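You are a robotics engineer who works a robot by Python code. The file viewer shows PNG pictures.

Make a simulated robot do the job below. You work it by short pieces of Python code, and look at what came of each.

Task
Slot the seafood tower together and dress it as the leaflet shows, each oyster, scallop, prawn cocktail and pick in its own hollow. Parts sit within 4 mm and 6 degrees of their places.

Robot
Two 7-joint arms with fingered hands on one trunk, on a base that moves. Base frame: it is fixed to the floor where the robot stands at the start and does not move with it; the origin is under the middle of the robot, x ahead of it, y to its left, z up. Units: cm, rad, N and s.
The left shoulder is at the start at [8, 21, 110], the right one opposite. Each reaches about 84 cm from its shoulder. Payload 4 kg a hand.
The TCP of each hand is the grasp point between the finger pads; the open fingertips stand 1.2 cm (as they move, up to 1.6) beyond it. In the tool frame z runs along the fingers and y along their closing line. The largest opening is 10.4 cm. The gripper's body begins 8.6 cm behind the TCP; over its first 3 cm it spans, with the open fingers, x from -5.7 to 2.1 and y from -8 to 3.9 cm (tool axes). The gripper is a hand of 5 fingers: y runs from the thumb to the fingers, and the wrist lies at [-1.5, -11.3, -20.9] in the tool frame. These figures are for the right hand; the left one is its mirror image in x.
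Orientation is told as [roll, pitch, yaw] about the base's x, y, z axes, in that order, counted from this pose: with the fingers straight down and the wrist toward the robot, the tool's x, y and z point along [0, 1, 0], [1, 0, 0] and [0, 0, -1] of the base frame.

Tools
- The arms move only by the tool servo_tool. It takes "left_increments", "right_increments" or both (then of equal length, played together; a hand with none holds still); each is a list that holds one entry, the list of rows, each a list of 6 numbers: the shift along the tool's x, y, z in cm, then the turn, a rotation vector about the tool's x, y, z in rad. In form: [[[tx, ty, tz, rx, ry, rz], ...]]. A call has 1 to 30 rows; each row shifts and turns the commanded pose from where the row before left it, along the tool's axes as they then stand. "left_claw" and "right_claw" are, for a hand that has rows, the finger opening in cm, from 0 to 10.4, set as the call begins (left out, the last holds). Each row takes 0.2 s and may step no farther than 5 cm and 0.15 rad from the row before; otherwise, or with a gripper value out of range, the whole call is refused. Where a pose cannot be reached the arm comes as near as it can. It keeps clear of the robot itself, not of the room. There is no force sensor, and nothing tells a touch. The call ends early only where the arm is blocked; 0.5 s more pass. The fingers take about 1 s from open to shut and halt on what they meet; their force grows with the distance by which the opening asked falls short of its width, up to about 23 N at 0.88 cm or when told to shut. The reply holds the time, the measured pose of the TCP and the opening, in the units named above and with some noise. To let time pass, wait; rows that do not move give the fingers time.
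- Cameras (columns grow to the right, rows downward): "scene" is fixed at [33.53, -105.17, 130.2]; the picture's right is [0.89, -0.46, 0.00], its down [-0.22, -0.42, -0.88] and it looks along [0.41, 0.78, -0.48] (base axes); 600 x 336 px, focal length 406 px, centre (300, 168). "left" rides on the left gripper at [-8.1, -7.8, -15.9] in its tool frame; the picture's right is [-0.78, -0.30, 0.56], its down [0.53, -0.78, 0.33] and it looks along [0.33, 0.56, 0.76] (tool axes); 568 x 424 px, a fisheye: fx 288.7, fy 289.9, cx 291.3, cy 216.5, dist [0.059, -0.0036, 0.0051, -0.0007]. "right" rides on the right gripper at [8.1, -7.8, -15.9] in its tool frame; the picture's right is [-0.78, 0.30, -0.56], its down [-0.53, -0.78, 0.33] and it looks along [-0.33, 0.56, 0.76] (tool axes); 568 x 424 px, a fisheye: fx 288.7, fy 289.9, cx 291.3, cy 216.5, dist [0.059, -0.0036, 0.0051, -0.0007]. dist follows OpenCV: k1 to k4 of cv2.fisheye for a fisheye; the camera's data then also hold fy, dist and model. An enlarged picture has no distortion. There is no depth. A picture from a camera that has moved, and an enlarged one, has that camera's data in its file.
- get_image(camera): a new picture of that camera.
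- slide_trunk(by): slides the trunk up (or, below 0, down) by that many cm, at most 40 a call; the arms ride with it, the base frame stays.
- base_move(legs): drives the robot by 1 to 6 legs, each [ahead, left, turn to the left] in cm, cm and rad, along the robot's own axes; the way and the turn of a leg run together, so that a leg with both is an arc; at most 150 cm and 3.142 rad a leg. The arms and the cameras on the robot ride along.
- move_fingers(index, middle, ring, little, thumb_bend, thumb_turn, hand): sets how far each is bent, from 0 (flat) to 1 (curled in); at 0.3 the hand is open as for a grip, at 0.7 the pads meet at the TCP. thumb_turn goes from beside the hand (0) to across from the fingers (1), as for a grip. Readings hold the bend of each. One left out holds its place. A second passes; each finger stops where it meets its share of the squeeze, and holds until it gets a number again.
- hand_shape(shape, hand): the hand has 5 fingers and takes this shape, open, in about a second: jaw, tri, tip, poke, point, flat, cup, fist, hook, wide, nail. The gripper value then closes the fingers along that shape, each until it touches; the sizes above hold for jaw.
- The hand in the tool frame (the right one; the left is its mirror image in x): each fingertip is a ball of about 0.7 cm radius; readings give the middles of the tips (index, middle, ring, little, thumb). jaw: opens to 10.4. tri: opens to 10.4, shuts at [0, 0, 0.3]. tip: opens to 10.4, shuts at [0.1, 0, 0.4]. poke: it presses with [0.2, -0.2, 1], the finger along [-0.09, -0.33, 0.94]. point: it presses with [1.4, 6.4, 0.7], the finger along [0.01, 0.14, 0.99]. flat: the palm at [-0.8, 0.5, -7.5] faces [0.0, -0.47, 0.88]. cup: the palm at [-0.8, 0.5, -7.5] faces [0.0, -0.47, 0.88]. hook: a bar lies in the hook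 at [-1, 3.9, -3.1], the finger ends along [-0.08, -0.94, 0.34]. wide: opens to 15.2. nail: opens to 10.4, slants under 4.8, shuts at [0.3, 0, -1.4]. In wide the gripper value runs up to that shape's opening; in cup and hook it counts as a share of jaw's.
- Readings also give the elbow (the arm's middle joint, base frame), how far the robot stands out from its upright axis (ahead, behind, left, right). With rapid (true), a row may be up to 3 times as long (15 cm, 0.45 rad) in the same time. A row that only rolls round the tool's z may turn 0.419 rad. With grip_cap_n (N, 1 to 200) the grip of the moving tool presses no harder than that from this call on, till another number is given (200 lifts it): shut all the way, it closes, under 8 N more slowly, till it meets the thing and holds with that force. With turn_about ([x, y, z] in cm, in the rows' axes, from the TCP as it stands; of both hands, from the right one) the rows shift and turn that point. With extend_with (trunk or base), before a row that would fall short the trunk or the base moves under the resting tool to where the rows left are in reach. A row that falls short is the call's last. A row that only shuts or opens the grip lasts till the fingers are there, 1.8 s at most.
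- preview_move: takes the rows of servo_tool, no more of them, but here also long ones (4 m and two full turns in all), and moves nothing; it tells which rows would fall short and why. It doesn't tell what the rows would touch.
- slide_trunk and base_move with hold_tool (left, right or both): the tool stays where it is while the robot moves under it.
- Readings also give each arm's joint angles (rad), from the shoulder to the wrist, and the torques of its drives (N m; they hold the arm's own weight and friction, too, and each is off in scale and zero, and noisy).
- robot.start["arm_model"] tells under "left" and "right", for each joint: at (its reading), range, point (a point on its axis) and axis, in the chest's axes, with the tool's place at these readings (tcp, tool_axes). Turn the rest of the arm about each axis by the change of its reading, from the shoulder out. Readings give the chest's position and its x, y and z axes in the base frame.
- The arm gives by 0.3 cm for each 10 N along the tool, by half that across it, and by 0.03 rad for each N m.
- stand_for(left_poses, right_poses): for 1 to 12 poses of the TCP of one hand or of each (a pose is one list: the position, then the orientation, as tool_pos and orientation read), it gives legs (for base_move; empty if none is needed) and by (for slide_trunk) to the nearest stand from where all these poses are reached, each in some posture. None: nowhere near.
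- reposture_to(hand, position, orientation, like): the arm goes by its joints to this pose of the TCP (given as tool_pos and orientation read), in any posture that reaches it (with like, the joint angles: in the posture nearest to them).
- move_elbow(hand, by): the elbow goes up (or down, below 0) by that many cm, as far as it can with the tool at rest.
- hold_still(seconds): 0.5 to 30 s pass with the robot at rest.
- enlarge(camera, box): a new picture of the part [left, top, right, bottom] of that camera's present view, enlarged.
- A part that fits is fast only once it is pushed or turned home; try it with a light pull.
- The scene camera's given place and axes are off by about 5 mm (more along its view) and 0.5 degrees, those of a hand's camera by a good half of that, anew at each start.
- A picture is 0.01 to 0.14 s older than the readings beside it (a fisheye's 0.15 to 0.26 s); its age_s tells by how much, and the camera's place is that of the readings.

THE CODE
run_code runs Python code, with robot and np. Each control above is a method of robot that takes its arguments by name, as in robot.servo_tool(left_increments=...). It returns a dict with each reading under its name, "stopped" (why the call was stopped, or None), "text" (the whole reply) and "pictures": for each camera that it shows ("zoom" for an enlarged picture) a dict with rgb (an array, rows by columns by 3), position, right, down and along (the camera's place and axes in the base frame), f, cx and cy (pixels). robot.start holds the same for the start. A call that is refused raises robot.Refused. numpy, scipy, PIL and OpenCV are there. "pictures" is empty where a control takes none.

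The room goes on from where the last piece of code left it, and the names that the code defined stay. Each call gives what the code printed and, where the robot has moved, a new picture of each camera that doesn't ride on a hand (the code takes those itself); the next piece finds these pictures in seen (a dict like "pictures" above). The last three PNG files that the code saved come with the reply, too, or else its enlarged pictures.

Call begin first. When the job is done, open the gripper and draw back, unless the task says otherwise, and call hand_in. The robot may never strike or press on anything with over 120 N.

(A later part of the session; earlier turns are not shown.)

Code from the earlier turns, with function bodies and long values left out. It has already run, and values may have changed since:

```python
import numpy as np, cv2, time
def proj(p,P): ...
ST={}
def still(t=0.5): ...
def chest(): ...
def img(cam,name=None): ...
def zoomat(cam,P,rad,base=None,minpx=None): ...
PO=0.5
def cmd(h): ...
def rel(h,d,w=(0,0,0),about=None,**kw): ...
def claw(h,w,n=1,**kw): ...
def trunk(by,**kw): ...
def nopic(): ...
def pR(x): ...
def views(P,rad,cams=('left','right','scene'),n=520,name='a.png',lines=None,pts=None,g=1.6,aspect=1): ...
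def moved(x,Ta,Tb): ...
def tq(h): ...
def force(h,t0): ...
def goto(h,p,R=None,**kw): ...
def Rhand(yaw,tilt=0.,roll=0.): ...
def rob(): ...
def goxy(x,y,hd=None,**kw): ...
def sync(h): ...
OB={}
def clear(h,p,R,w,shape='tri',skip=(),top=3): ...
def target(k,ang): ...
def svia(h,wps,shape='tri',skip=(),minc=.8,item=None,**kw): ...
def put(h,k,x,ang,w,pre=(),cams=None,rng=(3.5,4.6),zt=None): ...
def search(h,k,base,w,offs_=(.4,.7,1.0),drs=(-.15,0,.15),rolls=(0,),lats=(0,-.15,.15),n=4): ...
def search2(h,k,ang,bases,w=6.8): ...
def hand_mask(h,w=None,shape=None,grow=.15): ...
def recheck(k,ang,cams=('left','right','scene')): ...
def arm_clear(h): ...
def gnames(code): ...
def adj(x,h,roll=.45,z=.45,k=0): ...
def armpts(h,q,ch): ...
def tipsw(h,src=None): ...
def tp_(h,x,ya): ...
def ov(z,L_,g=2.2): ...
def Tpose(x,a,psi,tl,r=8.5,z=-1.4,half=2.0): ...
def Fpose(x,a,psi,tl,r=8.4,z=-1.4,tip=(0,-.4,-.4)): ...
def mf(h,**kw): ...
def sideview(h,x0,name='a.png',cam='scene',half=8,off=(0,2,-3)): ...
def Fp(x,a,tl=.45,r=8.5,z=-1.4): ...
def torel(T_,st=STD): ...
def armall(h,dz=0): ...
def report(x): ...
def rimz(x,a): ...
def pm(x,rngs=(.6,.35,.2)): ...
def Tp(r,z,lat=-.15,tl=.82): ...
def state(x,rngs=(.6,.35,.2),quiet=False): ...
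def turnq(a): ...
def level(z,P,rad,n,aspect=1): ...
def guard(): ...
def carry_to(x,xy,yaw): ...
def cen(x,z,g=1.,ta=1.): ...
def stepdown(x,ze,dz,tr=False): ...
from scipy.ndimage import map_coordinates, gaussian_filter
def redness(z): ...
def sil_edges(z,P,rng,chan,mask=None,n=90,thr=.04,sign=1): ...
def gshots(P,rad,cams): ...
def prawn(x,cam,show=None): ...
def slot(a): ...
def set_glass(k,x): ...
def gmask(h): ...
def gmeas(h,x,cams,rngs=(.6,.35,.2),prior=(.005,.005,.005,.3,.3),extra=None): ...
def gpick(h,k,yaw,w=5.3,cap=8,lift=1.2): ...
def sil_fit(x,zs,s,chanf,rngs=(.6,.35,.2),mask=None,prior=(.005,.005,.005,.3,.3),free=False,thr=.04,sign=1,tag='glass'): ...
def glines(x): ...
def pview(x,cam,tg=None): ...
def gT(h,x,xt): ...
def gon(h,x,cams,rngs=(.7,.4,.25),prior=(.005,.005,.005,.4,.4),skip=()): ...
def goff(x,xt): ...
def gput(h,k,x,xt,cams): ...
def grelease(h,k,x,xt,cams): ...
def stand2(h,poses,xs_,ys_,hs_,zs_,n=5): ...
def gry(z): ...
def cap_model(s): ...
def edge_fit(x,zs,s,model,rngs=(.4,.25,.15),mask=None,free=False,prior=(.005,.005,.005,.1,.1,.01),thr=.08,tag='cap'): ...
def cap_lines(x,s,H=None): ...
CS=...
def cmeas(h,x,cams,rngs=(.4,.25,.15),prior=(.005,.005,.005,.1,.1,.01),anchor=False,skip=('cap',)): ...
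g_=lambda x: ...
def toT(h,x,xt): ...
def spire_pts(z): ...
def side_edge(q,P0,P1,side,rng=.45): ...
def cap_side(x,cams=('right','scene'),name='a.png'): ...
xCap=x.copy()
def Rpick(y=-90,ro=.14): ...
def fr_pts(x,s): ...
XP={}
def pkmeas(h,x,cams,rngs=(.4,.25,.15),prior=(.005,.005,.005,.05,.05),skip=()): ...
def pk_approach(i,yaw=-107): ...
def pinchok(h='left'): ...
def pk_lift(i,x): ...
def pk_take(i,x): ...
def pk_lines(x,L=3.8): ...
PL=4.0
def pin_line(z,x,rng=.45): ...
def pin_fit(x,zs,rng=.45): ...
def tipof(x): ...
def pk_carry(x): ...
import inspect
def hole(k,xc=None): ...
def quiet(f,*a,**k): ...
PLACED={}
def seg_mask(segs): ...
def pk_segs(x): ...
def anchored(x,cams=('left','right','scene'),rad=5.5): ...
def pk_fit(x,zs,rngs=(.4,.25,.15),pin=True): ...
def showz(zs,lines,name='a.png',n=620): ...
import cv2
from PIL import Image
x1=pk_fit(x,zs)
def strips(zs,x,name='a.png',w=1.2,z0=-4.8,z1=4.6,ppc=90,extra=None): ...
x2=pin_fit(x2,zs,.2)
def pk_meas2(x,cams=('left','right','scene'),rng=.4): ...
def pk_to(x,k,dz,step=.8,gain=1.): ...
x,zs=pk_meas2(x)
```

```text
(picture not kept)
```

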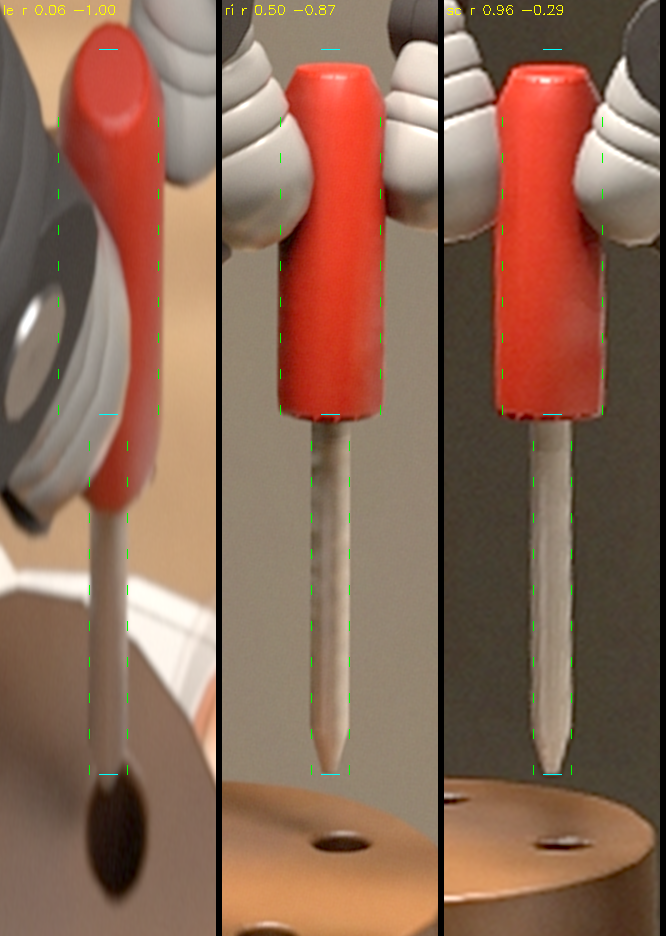

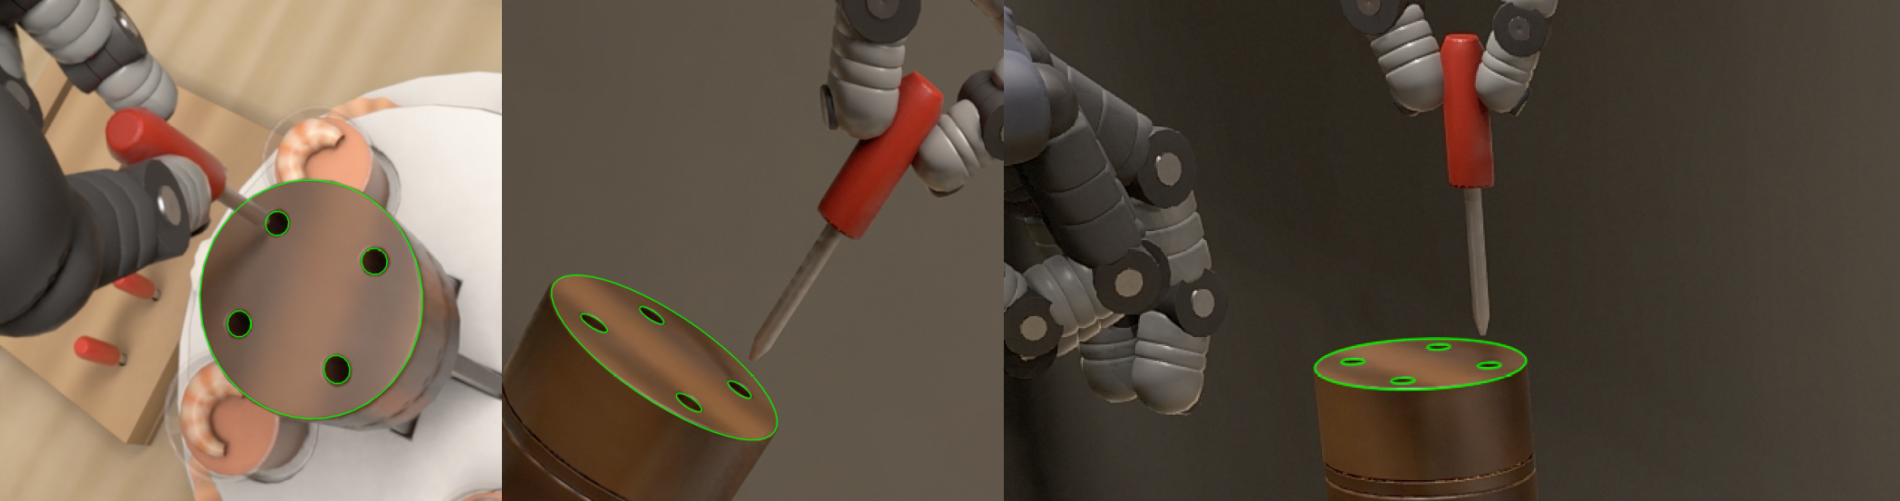

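```python
x=pk_to(x,3,.25,gain=.7); x,zs=pk_meas2(x,rng=.3); print('off',(tipof(x)-hole(3)).round(2),pinchok())
strips(zs,x,'b.png',z0=-5.3)
```

```text
anchor left [ 0.   -0.06 -0.  ]
   anchor right [-0.02  0.05  0.03]
   anchor scene [-0.13  0.03 -0.02]
    pin left 0.01 -0.02 q 1.4
    pin right -0.01 0.04 q 1.7
    pin scene 0.02 -0.02 q 1.6
   lean [ 0.  -2.1] tip [ 62.88  -6.53 106.42]
off [-0.07 -0.01  0.25] 2.11
at 1883 s; pictures: scene, none.png, b.png
```

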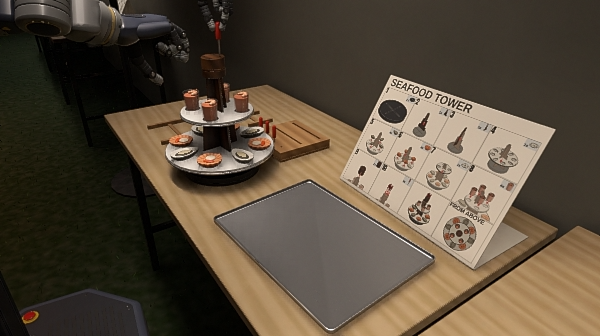

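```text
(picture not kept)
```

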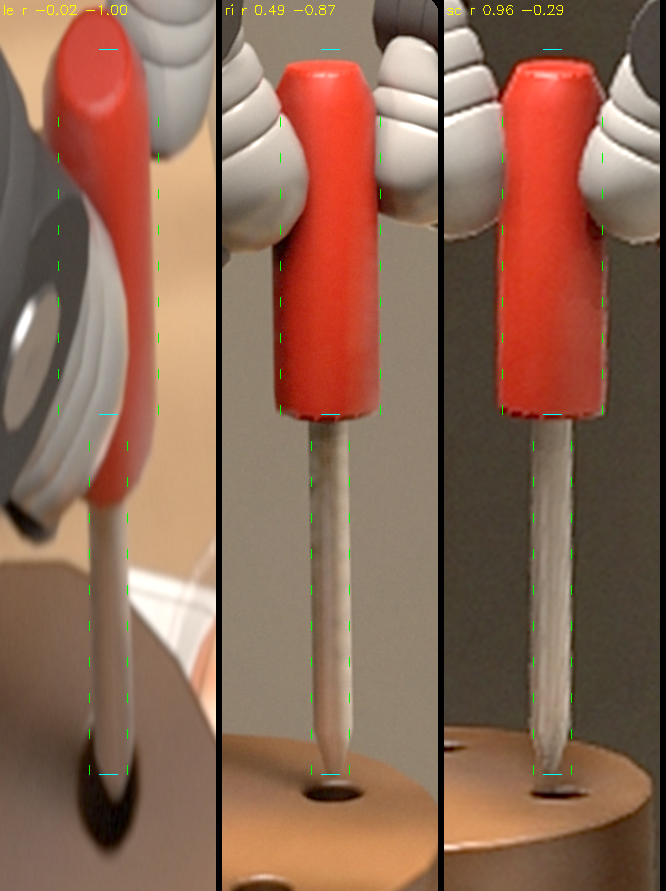

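```python
def pk_down(dzs,off=(0,0),step=.25):
    h='left'; still(); t0=tq(h); 
    for i,dz in enumerate(dzs):
        p,R=cmd(h); goto(h,p+[off[0]*(i==0),off[1]*(i==0),-dz],R,step=step); still(); print('  z',cmd(h)[0][2].round(2),'F',force(h,t0).round(1),pinchok())
tp=tipof(x); x[3:5]=0; x[:3]=tp+[0,0,PL]; Ta=cmd('left')
pk_down([.6,.6,.5],(.06,.02)); x=moved(x,Ta,cmd('left')); print(tipof(x)-hole(3))
zs=anchored(x,rad=4.5); strips(zs,x,'b.png',z0=-4.5)
```

```text
z 113.05 F [ 0.2 -0.1 -0.4] 2.11
  z 112.45 F [ 0.5 -0.6 -1.1] 2.11
  z 111.95 F [ 0.6 -0.3 -0.8] 2.11
[-0.013  0.011 -1.447]
   anchor left [-0.12 -0.12 -0.06]
   anchor right [-0.02  0.05  0.03]
   anchor scene [-0.13  0.03 -0.03]
at 1888 s; pictures: scene, none.png, b.png
```

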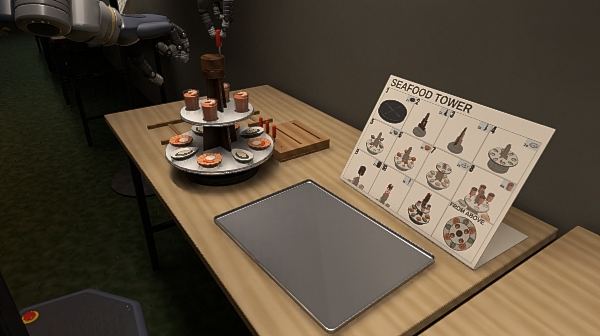

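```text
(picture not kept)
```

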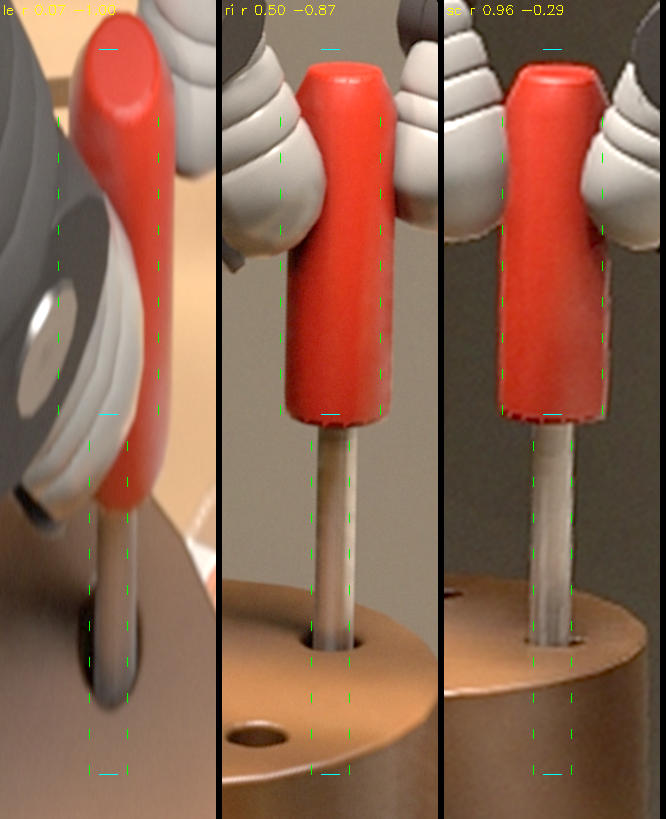

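```python
def hbot(k,zc,cam='right'):
    # height of the handle's lower edge above the cap top, from one side view
    z=zoomat(cam,hole(k)+[0,0,1.5],4.5,img(cam)); nopic(); v=xCap[:3]-z['position']; v/=np.linalg.norm(v)
    m1=hand_mask('left',grow=.1); m2=seg_mask(pk_segs(np.r_[hole(k)+[0,0,zc],0,0,0])+[s for q in PLACED.values() for s in pk_segs(q)])
    xf=quiet(edge_fit,xCap,[z],CS,cap_model,(.3,.15),lambda z,P:m1(z,P)&m2(z,P),prior=(.02,.02,.02,20,20,20)); d=xf[:3]-xCap[:3]; z['position']=z['position']-(d-v*(d@v))
    u=-v*[1,1,0]; u/=np.linalg.norm(u); r=np.cross(u,[0,0,1]); ts=np.arange(zc-.9,zc+.9,.01); pr=0
    R_=redness(z)
    for s in(-.3,-.15,0,.15,.3):
        P=hole(k)+u*np.sqrt(.55**2-s*s)+r*s+ts[:,None]*[0,0,1]; uv=proj(z,P)-PO; pr=pr+map_coordinates(R_,[uv[:,1],uv[:,0]],order=1)
    g=np.gradient(gaussian_filter(pr,3)); return round(float(ts[g.argmax()]),2)
print(hbot(3,x[2]-106.17),hbot(3,x[2]-106.17,'scene'),x[2]-106.17)
for dz in(.5,.4,.25,.2):
    Ta=cmd('left'); pk_down([dz],(0,.03*(dz==.5))); x=moved(x,Ta,cmd('left')); print('   cmd',(x[2]-106.17).round(2),'seen',hbot(3,x[2]-106.17),hbot(3,x[2]-106.17,'scene'))
zs=anchored(x,rad=4.5); strips(zs,x,'b.png',z0=-3.5)
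```

```text
2.58 2.56 2.553976097866297
  z 111.45 F [ 0.2 -0.  -0.2] 2.11
   cmd 2.05 seen 2.06 2.05
  z 111.05 F [ 0.3 -0.2 -0.4] 2.11
   cmd 1.65 seen 1.67 1.66
  z 110.8 F [ 0.2 -0.1 -0.1] 2.11
   cmd 1.4 seen 1.45 1.44
  z 110.6 F [-0.1  0.3  3.3] 2.04
   cmd 1.2 seen 1.47 1.45
   anchor left [-0.04  0.1  -0.01]
   anchor right [-0.02  0.05  0.03]
   anchor scene [-0.12  0.03 -0.03]
at 1895 s; pictures: scene, none.png, b.png
```

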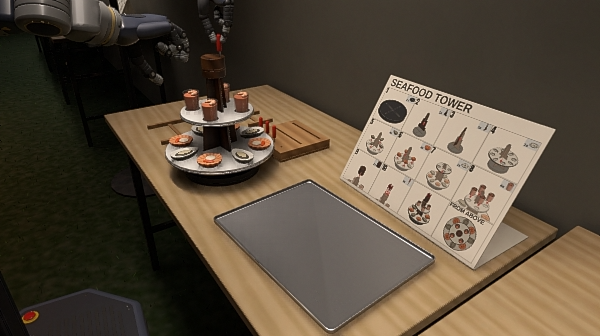

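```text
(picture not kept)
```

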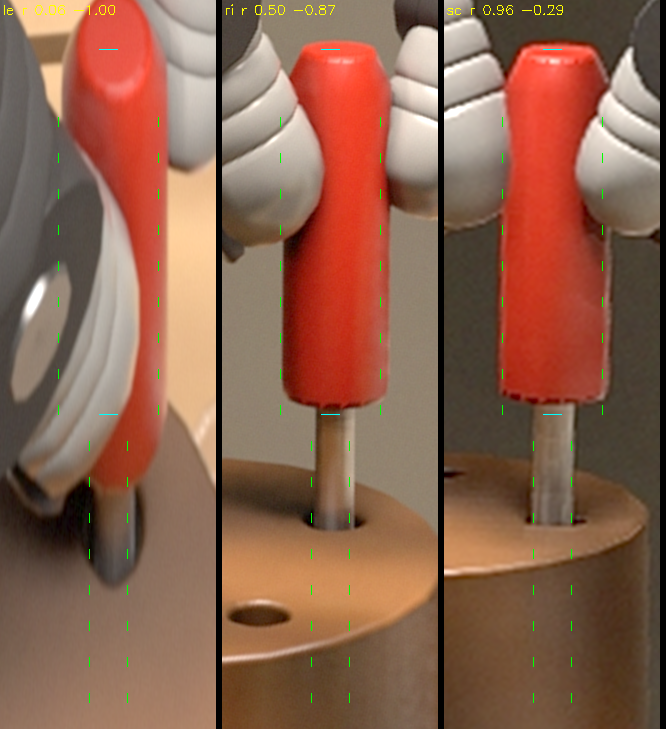

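```python
h='left'; rel(h,[0,0,.12]); still(); claw(h,1.3); still(); claw(h,2.0); still(); print(ST['left_fingertips'],ST['left_opening'])
xq=np.r_[hole(3)+[0,0,1.45],0,0,0]
zs=anchored(xq,rad=4.5); strips(zs,xq,'b.png',z0=-2.5,w=1.8)
```

```text
[[0.03, 1.64, 0.39], [0.86, -0.27, -4.62], [2.47, -0.7, -5.55], [3.71, -0.78, -6.22], [-0.02, -1.81, 0.27]] 1.69
   anchor left [-0.1  -0.08 -0.05]
   anchor right [-0.02  0.05  0.03]
   anchor scene [-0.13  0.03 -0.03]
at 1899 s; pictures: scene, none.png, b.png
```

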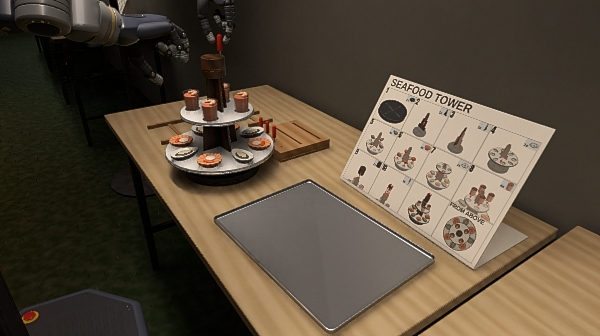

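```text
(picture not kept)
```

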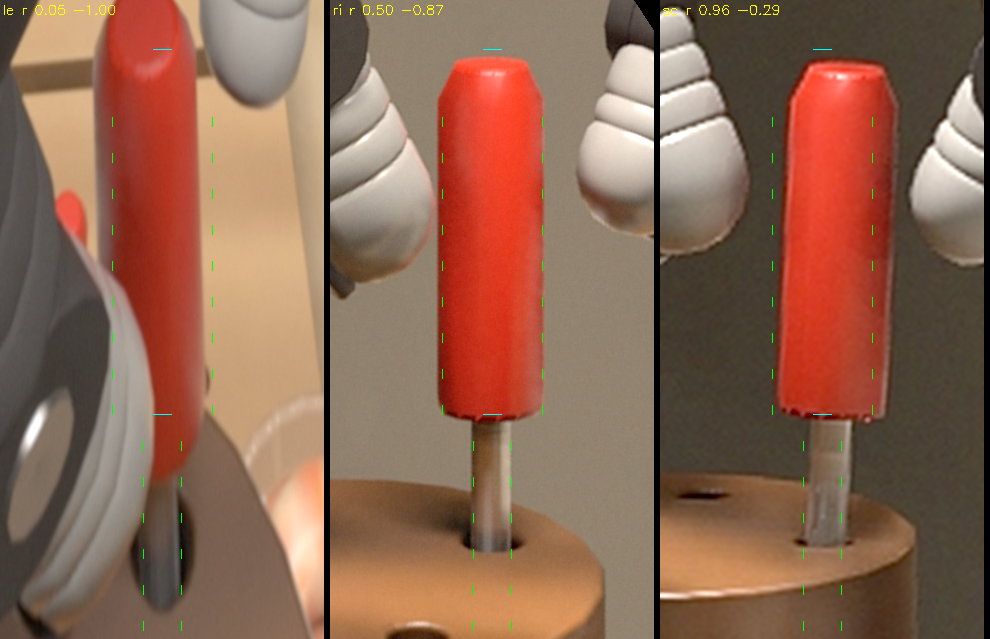

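```python
def addpk(k,xq):
    PLACED[k]=xq.copy(); c=xq[:3].copy(); ax=pR(xq)[:,2]
    def f(P,c=c,ax=ax):
        d=np.atleast_2d(P)-c; t=np.clip(d@ax,-1,3.4); return np.linalg.norm(d-t[:,None]*ax,axis=1)-.62
    OB['K%d'%k]=f
rel(h,[0,0,2],step=.4); rel(h,[0,0,3],step=.8); still()
zs=anchored(xq,rad=4.5); xk=pk_fit(xq,zs,pin=False); addpk(3,xk); strips(zs,xk,'b.png',z0=-2.5,w=1.2)
def pk_leave():
    h='left'; p,R=cmd(h)
    print(svia(h,[(np.array([62,2,p[2]+.5]),R),(np.array([61,17,115.]),Rpick(-58))],shape='tip',step=2,astep=.1))
    print(svia('right',[(np.array([43.4,-44.7,117.4]),Rhand(0,.3))]))
pk_leave(); print(ST['left_elbow'],ST['right_elbow'],chest()[0])
```

```text
anchor left [-0.15  0.02 -0.05]
   anchor right [-0.02  0.06  0.03]
   anchor scene [-0.13  0.03 -0.03]
 fit handle [ 63.1   -6.37 107.64] lean [2.3 0.3] med 0.021 in 0.92 [66, 90, 90] 
(array([0.  , 0.06, 0.05]), array([-0.   ,  0.004, -0.002]))
(array([-0.2 ,  0.13, -0.16]), array([-0.005,  0.004, -0.   ]))
[30.74, 34.42, 125.22] [20.14, -23.25, 115.71] [  7.64  -2.98 145.36]
at 1909 s; pictures: scene, none.png, b.png
```

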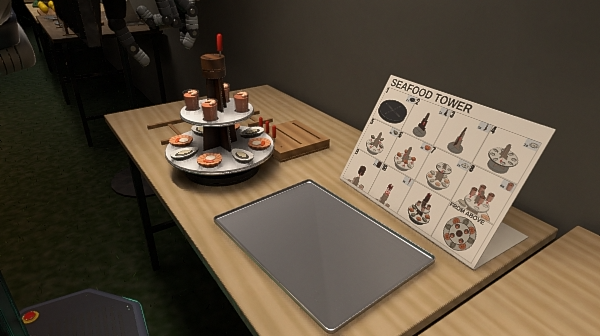

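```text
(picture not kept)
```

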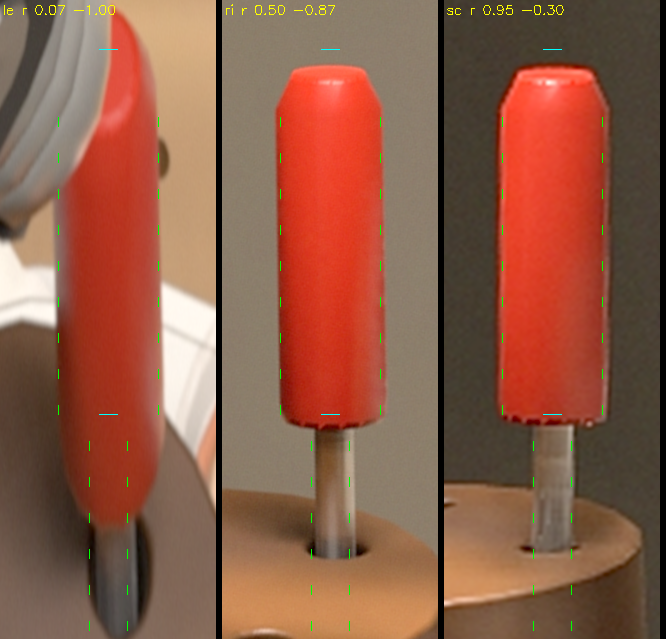

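```python
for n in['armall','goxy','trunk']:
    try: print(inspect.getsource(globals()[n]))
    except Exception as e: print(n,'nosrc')
goxy(27,8,-.3); still(1); sync('left'); sync('right'); print(cmd('left')[0],cmd('right')[0],chest()[0])
dz=126-chest()[0][2]
for a in('left','right'):
    for d_ in(0,dz/2,dz): print(a,d_,armall(a,d_))
```

```text
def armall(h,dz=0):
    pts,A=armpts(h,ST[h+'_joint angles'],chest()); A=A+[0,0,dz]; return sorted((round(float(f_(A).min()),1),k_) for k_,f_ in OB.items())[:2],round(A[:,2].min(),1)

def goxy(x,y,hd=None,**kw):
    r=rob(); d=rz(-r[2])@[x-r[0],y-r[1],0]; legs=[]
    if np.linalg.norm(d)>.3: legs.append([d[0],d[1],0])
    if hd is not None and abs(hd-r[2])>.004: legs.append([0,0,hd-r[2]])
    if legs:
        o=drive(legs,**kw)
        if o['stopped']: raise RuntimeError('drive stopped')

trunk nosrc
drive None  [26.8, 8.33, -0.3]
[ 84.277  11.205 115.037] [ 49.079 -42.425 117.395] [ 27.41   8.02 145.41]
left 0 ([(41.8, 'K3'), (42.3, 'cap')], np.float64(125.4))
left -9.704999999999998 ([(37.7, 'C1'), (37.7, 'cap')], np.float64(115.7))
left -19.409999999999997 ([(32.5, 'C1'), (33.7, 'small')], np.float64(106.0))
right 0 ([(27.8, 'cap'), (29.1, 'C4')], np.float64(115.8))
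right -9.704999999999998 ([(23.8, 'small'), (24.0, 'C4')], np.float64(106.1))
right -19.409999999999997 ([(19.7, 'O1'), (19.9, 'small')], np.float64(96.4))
at 1914 s; pictures: scene
```

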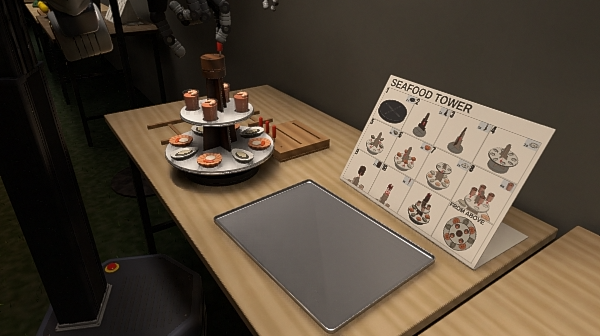

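```python
trunk(126-chest()[0][2]); still(1); sync('left'); sync('right')
print(svia('left',[(np.array([81,2,92.]),Rpick(-80))],shape='tip',step=2,astep=.1)); claw('left',2.0)
x=pk_approach(2); print(ST['left_elbow'])
o=views(x[:3]+[0,0,2],4,('left','scene'),n=600,lines=pk_lines(x,1.4))
```

```text
trunk None  [27.31, 8.11, 126.05]
(array([-0.01,  0.05, -0.18]), array([ 0.001, -0.002,  0.003]))
 fit pick [78.67 -2.97 79.55] lean [-1.8 -1.1] med 0.008 in 0.97 [66] 
  cmd-cam [-0.17 -0.06 -0.03] [(0.95, 'P1'), (2.55, 'O3')]
[63.38, 26.08, 106.02]
at 1926 s; pictures: scene, none.png, a.png
```

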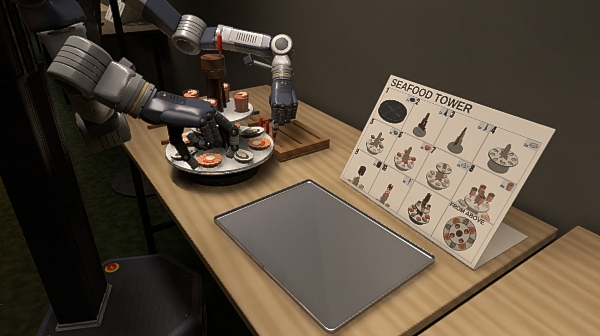

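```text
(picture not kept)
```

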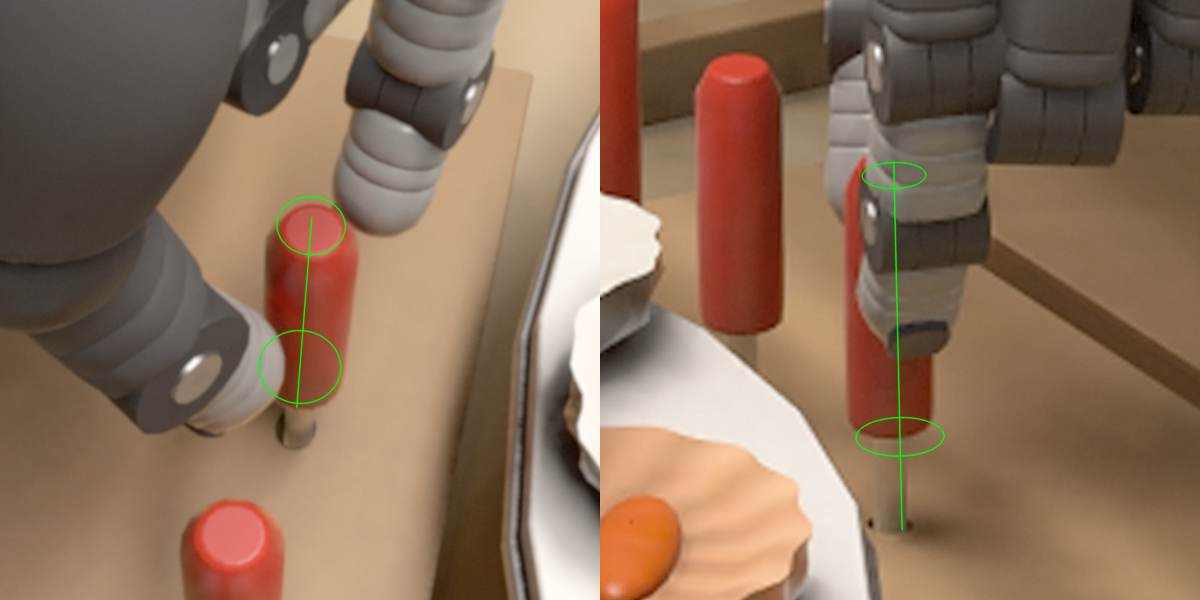

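```python
x=pk_take(2,x)
o=views(x[:3]+[0,0,0],5,('left','scene'),n=600,lines=pk_lines(x,PL))
```

```text
opening 0.73 2.18
  pinch 2.33
 fit pick [78.57 -2.8  84.37] lean [-1.4 -0.2] med 0.020 in 0.91 [61, 50]
at 1931 s; pictures: scene, none.png, a.png
```

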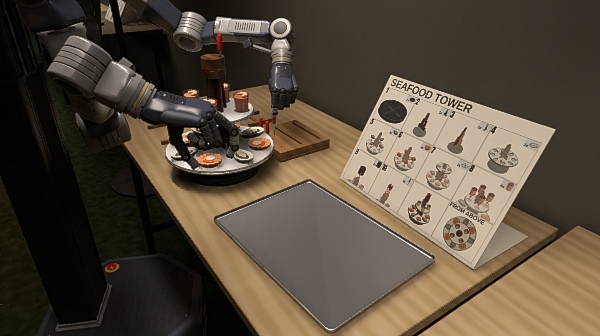

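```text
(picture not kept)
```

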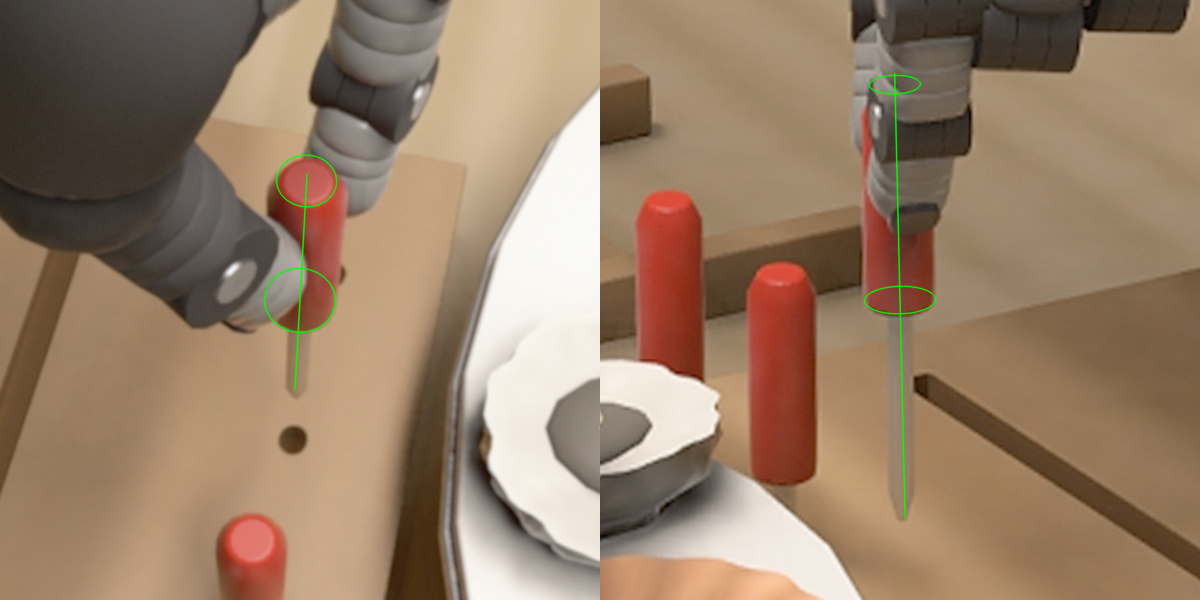

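```python
def pk_carry(x):
    h='left'; Ta=cmd(h); p_,R_=Ta
    svia(h,[(p_+[1.5,0,6],R_),(np.array([82,8,101.]),Rpick(-75))],shape='tip',step=1.8,astep=.09); pinchok()
    trunk(145.5-chest()[0][2]); r=rob(); goxy(r[0],r[1],0); goxy(7,-3,0); still(1); sync('left'); sync('right'); pinchok(); x=moved(x,Ta,cmd(h)); print(x[:3],ST['left_elbow'],cmd('right')[0]); return x
x=pk_carry(x)
print(svia('right',[(np.array([47,-26,110.]),Rhand(.45,.5))])); still()
# clearance of the hand and reach for the candidate yaws at hole 1
Ta=cmd('left'); tp=Ta[1].T@(tipof(x)-Ta[0])
for yw in(-100,-90,-80,-70,-60,-45,-32):
    Rn=Rpick(yw); pn=hole(1)+[0,0,-2.55]-Rn@tp
    print(yw,pn.round(1),clear('left',pn,Rn,2.0,shape='tip',skip=('cap',),top=2),clear('left',pn,Rn,.6,shape='tip',skip=('cap',),top=1))
```

```text
trunk None  [27.4, 8.08, 145.34]
drive None  [26.67, 8.04, 0.0]
drive None  [7.08, -2.85, 0.005]
[ 59.644  13.85  117.695] [32.52, 34.49, 126.83] [ 43.687 -44.455 117.56 ]
(array([ 0.02,  0.15, -0.21]), array([-0.001, -0.   ,  0.003]))
-100 [ 59.7  -4.9 110.6] [(1.53, 'K3'), (6.63, 'tower')] [(1.53, 'K3')]
-90 [ 59.7  -4.9 110.6] [(1.37, 'K3'), (6.61, 'tower')] [(1.37, 'K3')]
-80 [ 59.8  -4.9 110.6] [(1.27, 'K3'), (6.6, 'tower')] [(1.27, 'K3')]
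-70 [ 59.9  -4.9 110.6] [(1.12, 'K3'), (6.6, 'tower')] [(1.12, 'K3')]
-60 [ 59.9  -4.8 110.6] [(0.66, 'K3'), (6.6, 'tower')] [(0.86, 'K3')]
-45 [ 60.   -4.8 110.6] [(-0.08, 'K3'), (6.59, 'tower')] [(0.38, 'K3')]
-32 [ 60.   -4.7 110.6] [(-0.48, 'K3'), (6.59, 'tower')] [(0.17, 'K3')]
at 1946 s; pictures: scene
```

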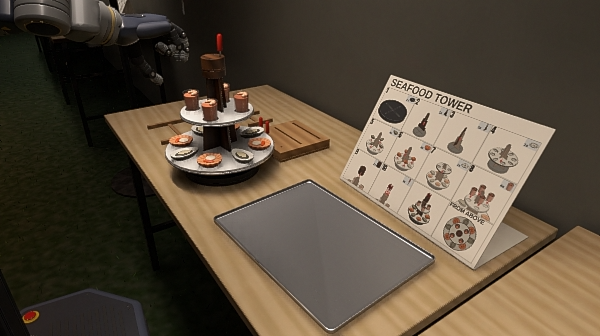

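```python
def pk_hover(x,k,yw,dz=3.0):
    Ta=cmd('left'); tp=Ta[1].T@(tipof(x)-Ta[0]); Rn=Rpick(yw); pn=hole(k)+[0,0,dz]-Rn@tp; it=(Ta[1].T@(x[:3]-[0,0,3]-Ta[0]),1.0)
    print(svia('left',[(np.r_[pn[:2]+[0,6],121],Rn),(np.r_[pn[:2],121],Rn),(pn,Rn)],shape='tip',step=1.5,astep=.08,item=it,minc=.5)); still()
    x=moved(x,Ta,cmd('left')); print(x,pinchok(),ST['left_elbow']); return x
x=pk_hover(x,1,-80)
x,zs=pk_meas2(x,rng=.45); print('off',(tipof(x)-hole(1)).round(2),pinchok())
strips(zs,x,'b.png',z0=-5.3); showz(zs,cap_lines(xCap,CS))
```

```text
(array([-0.042,  0.121,  0.044]), array([ 0.007, -0.006, -0.002]))
[ 59.611  -4.57  113.177   0.003  -0.025   0.471] 2.28 [39.14, 25.18, 128.63]
   anchor left [-0.09 -0.08 -0.01]
   anchor right [-0.06 -0.04 -0.18]
   anchor scene [-0.13  0.03 -0.03]
    pin left 0.01 0.02 q 1.4
    pin right 0.01 -0.01 q 1.5
    pin scene 0.01 0.01 q 1.6
   lean [-0.1 -2. ] tip [ 59.74  -4.78 109.18]
off [ 0.05 -0.26  3.  ] 2.28
at 1951 s; pictures: scene, none.png, b.png, a.png
```

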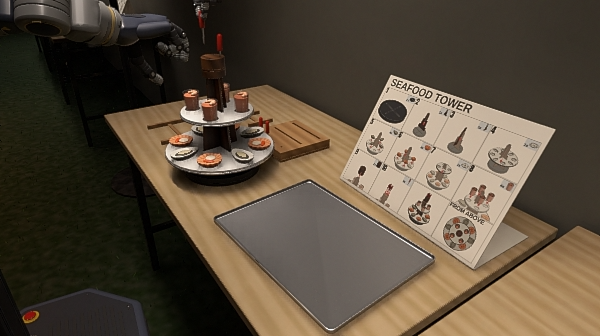

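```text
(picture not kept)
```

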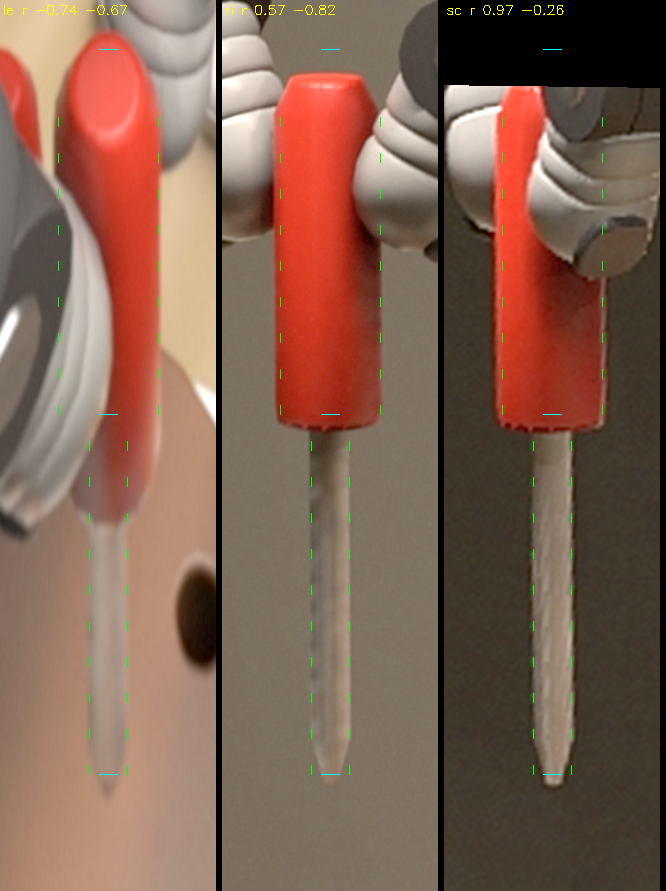

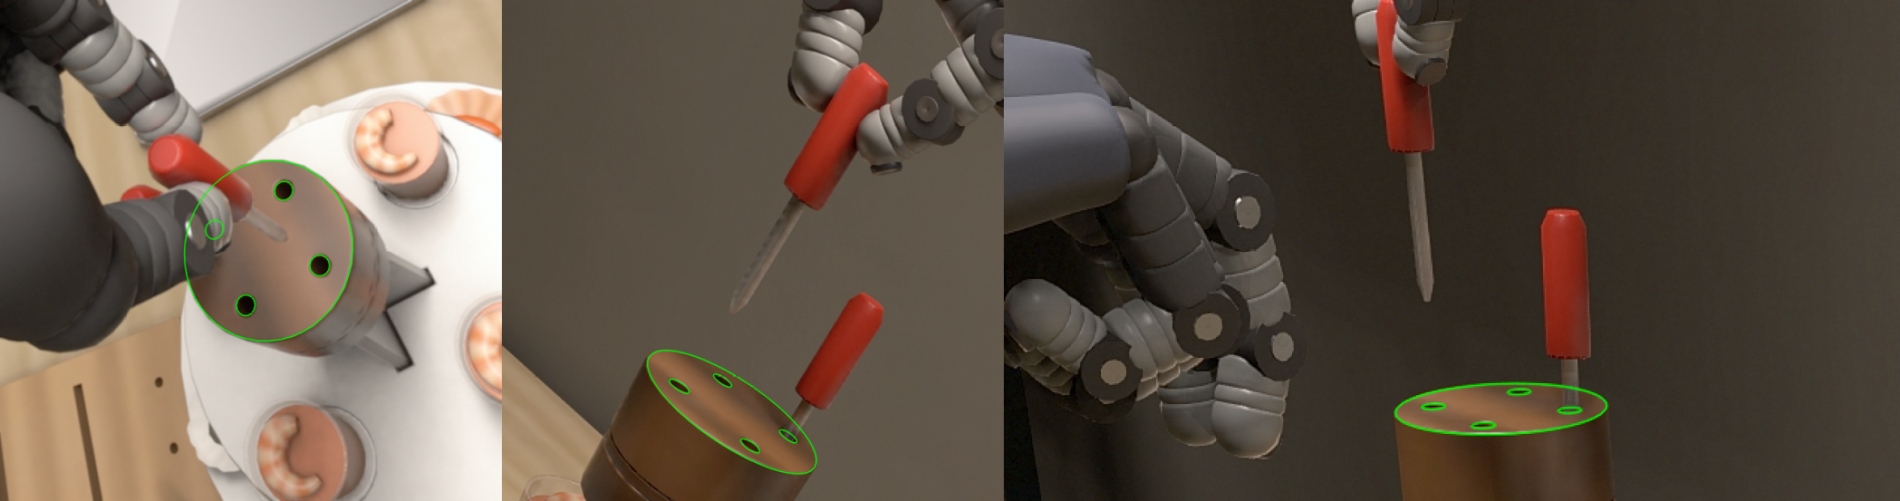

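```python
x[2]-=.13
x=pk_to(x,1,.9); x,zs=pk_meas2(x,rng=.3); print('off',(tipof(x)-hole(1)).round(2),pinchok())
x=pk_to(x,1,.3,gain=.5); x,zs=pk_meas2(x,rng=.3); print('off',(tipof(x)-hole(1)).round(2),pinchok())
strips(zs,x,'b.png',z0=-5.3)
```

```text
anchor left [ 0.    0.03 -0.01]
   anchor right [-0.05 -0.05 -0.19]
   anchor scene [-0.13  0.03 -0.03]
    pin left 0.04 -0.02 q 1.4
    pin right 0.02 -0.02 q 1.5
    pin scene -0.04 0.04 q 1.7
   lean [0.1 0.2] tip [ 59.68  -4.42 107.08]
off [-0.02  0.1   0.9 ] 2.28
   anchor left [-0.13 -0.03 -0.04]
   anchor right [-0.05 -0.04 -0.18]
   anchor scene [-0.13  0.03 -0.03]
    pin left 0.08 -0.07 q 1.4
    pin right 0.02 -0.02 q 1.4
    pin scene -0.02 0.04 q 1.6
   lean [-0.3 -0.5] tip [ 59.65  -4.52 106.48]
off [-0.05 -0.    0.3 ] 2.28
at 1954 s; pictures: scene, none.png, b.png
```

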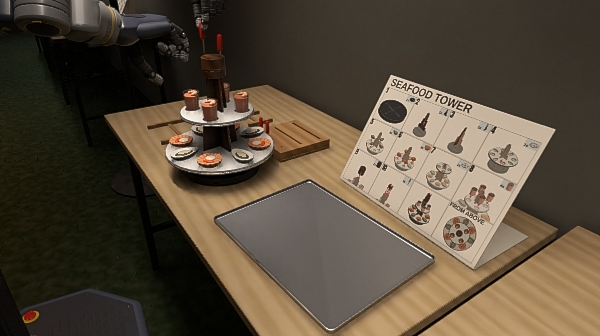

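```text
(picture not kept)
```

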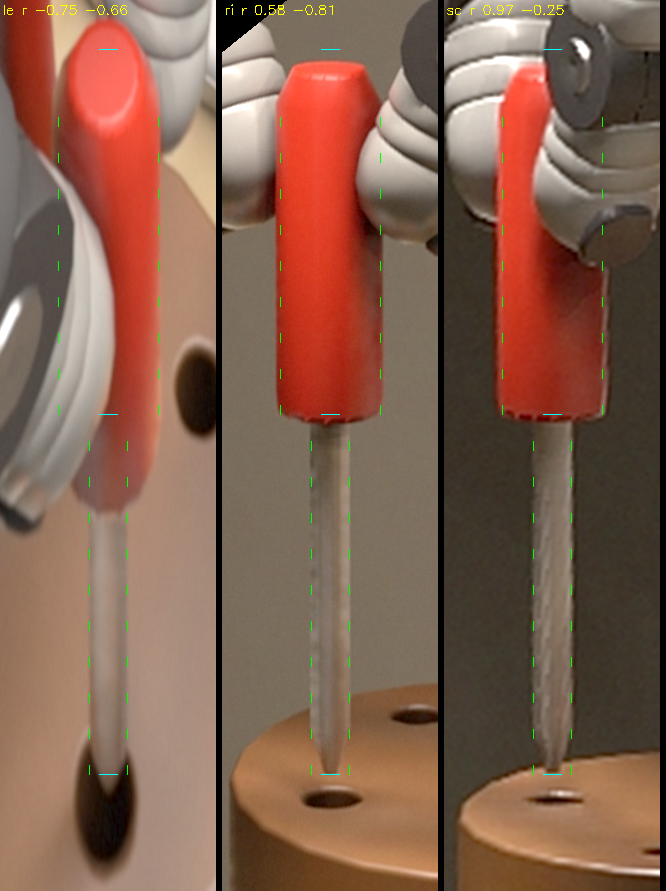

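```python
def pk_insert(x,k):
    o=(hole(k)-tipof(x))[:2]*.8; Ta=cmd('left'); d0=tipof(x)[2]-hole(k)[2]
    pk_down([d0+.35,.6],o); x=moved(x,Ta,cmd('left')); s=hbot(k,x[2]-106.17); print('   cmd',(x[2]-106.17).round(2),'seen',s)
    if abs(s-(x[2]-106.17))>.25: raise RuntimeError('pick not following')
    Ta=cmd('left'); pk_down([.7,.6,s-1.3-1.38]); x=moved(x,Ta,cmd('left')); print('   cmd',(x[2]-106.17).round(2),'seen',hbot(k,1.45),hbot(k,1.45,'scene')); return x
x=pk_insert(x,1)
xq=np.r_[hole(1)+[0,0,1.45],0,0,0]; zs=anchored(xq,rad=4.5); strips(zs,xq,'b.png',z0=-2.5,w=1.8)
```

```text
z 112.9 F [ 0.  -0.1 -0. ] 2.28
  z 112.3 F [ 0.1 -0.1 -0.3] 2.28
   cmd 3.06 seen 3.01
  z 111.6 F [ 0.  -0.2 -0.3] 2.28
  z 111.0 F [ 0.1  0.  -0.1] 2.28
  z 110.67 F [0.2 0.2 0.2] 2.28
   cmd 1.43 seen 1.5 1.49
   anchor left [-0.12  0.04 -0.07]
   anchor right [-0.06 -0.04 -0.18]
   anchor scene [-0.14  0.03 -0.03]
at 1963 s; pictures: scene, none.png, b.png
```

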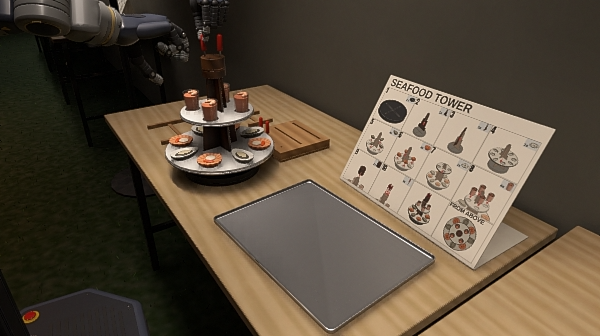

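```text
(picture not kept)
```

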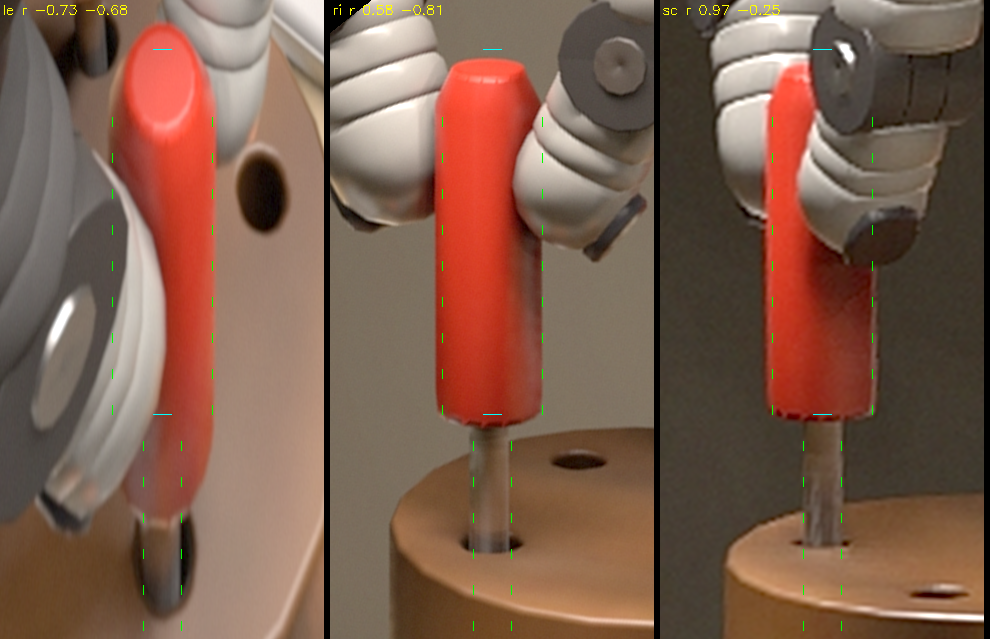

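```python
def pk_release(k,w=2.0):
    h='left'; claw(h,1.3); still(); claw(h,w); still(); print(ST['left_fingertips'][0],ST['left_fingertips'][4])
    rel(h,[0,0,2],step=.4); rel(h,[0,0,3],step=.8); still(); xq=np.r_[hole(k)+[0,0,1.45],0,0,0]
    zs=anchored(xq,rad=4.5); xk=pk_fit(xq,zs,pin=False); print('  hb',hbot(k,1.45)); addpk(k,xk); showz(zs,cap_lines(xCap,CS)[:1]); return xk
xk=pk_release(1)
```

```text
[0.03, 1.65, 0.37] [-0.08, -1.82, 0.31]
   anchor left [-0.32 -0.08 -0.08]
   anchor right [-0.06 -0.04 -0.18]
   anchor scene [-0.14  0.03 -0.03]
 fit handle [ 59.72  -4.47 107.65] lean [-1.1  0.6] med 0.020 in 0.93 [66, 90, 90] 
  hb 1.47
at 1969 s; pictures: scene, none.png, a.png
```

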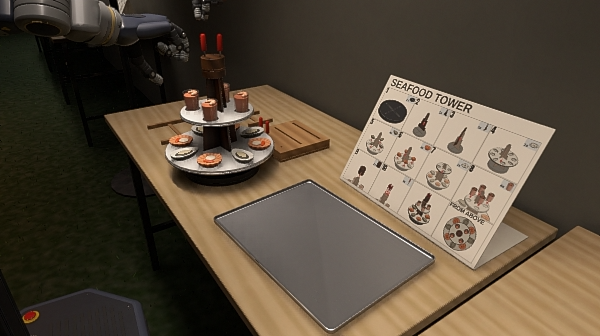

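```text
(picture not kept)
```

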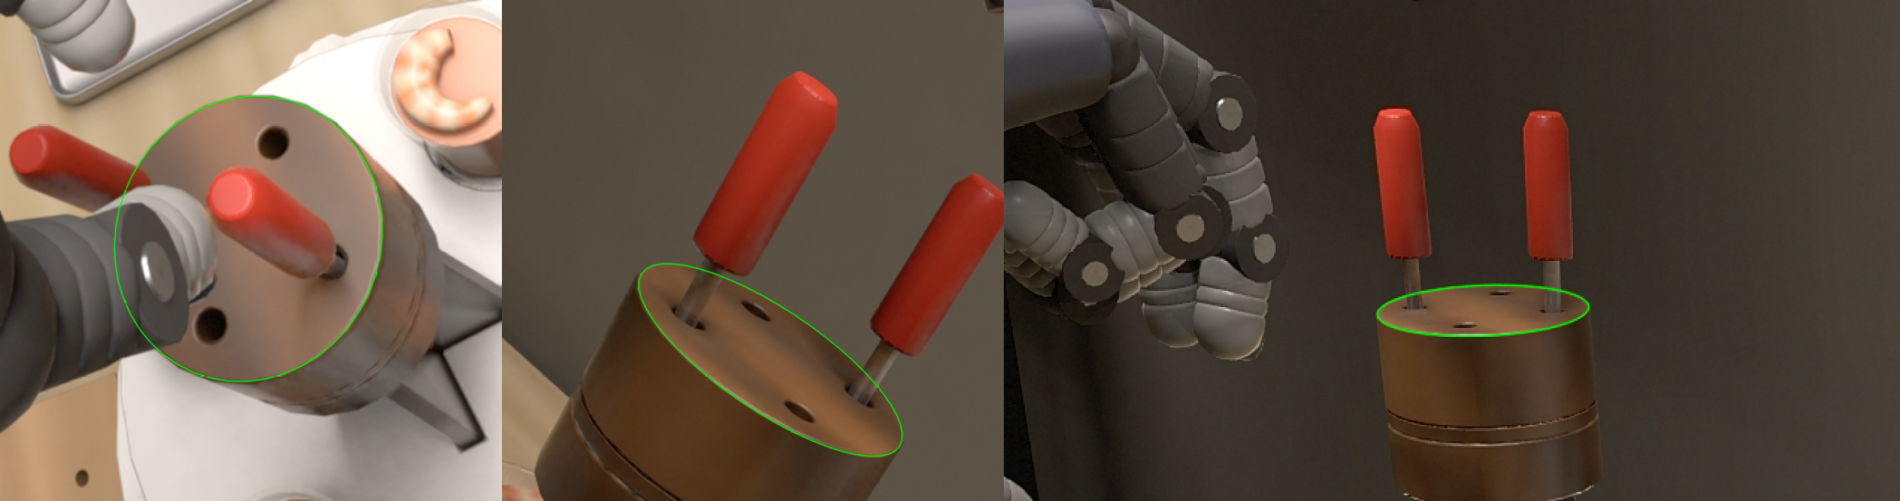

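```python
def pk_go(i):
    pk_leave(); goxy(27,8,-.3); still(1); sync('left'); sync('right'); dz=126-chest()[0][2]
    for a in('left','right'):
        c=armall(a,dz); print(a,cmd(a)[0].round(1),c)
        if c[0][0][0]<14: raise RuntimeError('arm near')
    trunk(dz); still(1); sync('left'); sync('right')
    svia('left',[(np.array([81,XP[i][1]+4,92.]),Rpick(-80))],shape='tip',step=2,astep=.1); claw('left',2.0)
    x=pk_approach(i); print(ST['left_elbow']); views(x[:3]+[0,0,2],4,('left','scene'),n=600,lines=pk_lines(x,1.4)); return x
x=pk_go(1)
```

```text
(array([0.21, 0.07, 0.04]), array([-0.002, -0.   , -0.001]))
(array([0.08, 0.12, 0.05]), array([-0.004,  0.   ,  0.002]))
drive None  [27.3, 8.09, -0.3]
left [ 84.1  10.7 115. ] ([(32.2, 'C1'), (33.5, 'small')], np.float64(106.0))
right [ 48.7 -42.9 117.3] ([(19.7, 'O1'), (20.0, 'big')], np.float64(96.4))
trunk None  [27.3, 7.85, 126.2]
 fit pick [78.16  1.05 79.55] lean [-1.7 -1.6] med 0.006 in 0.97 [70] 
  cmd-cam [ 0.03 -0.03  0.  ] [(0.92, 'P0'), (1.62, 'O3')]
[61.79, 29.34, 105.12]
at 1991 s; pictures: scene, none.png, a.png
```

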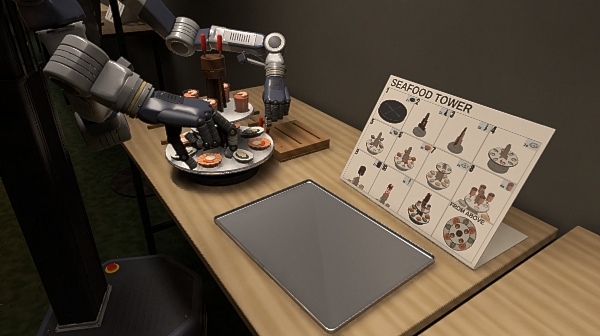

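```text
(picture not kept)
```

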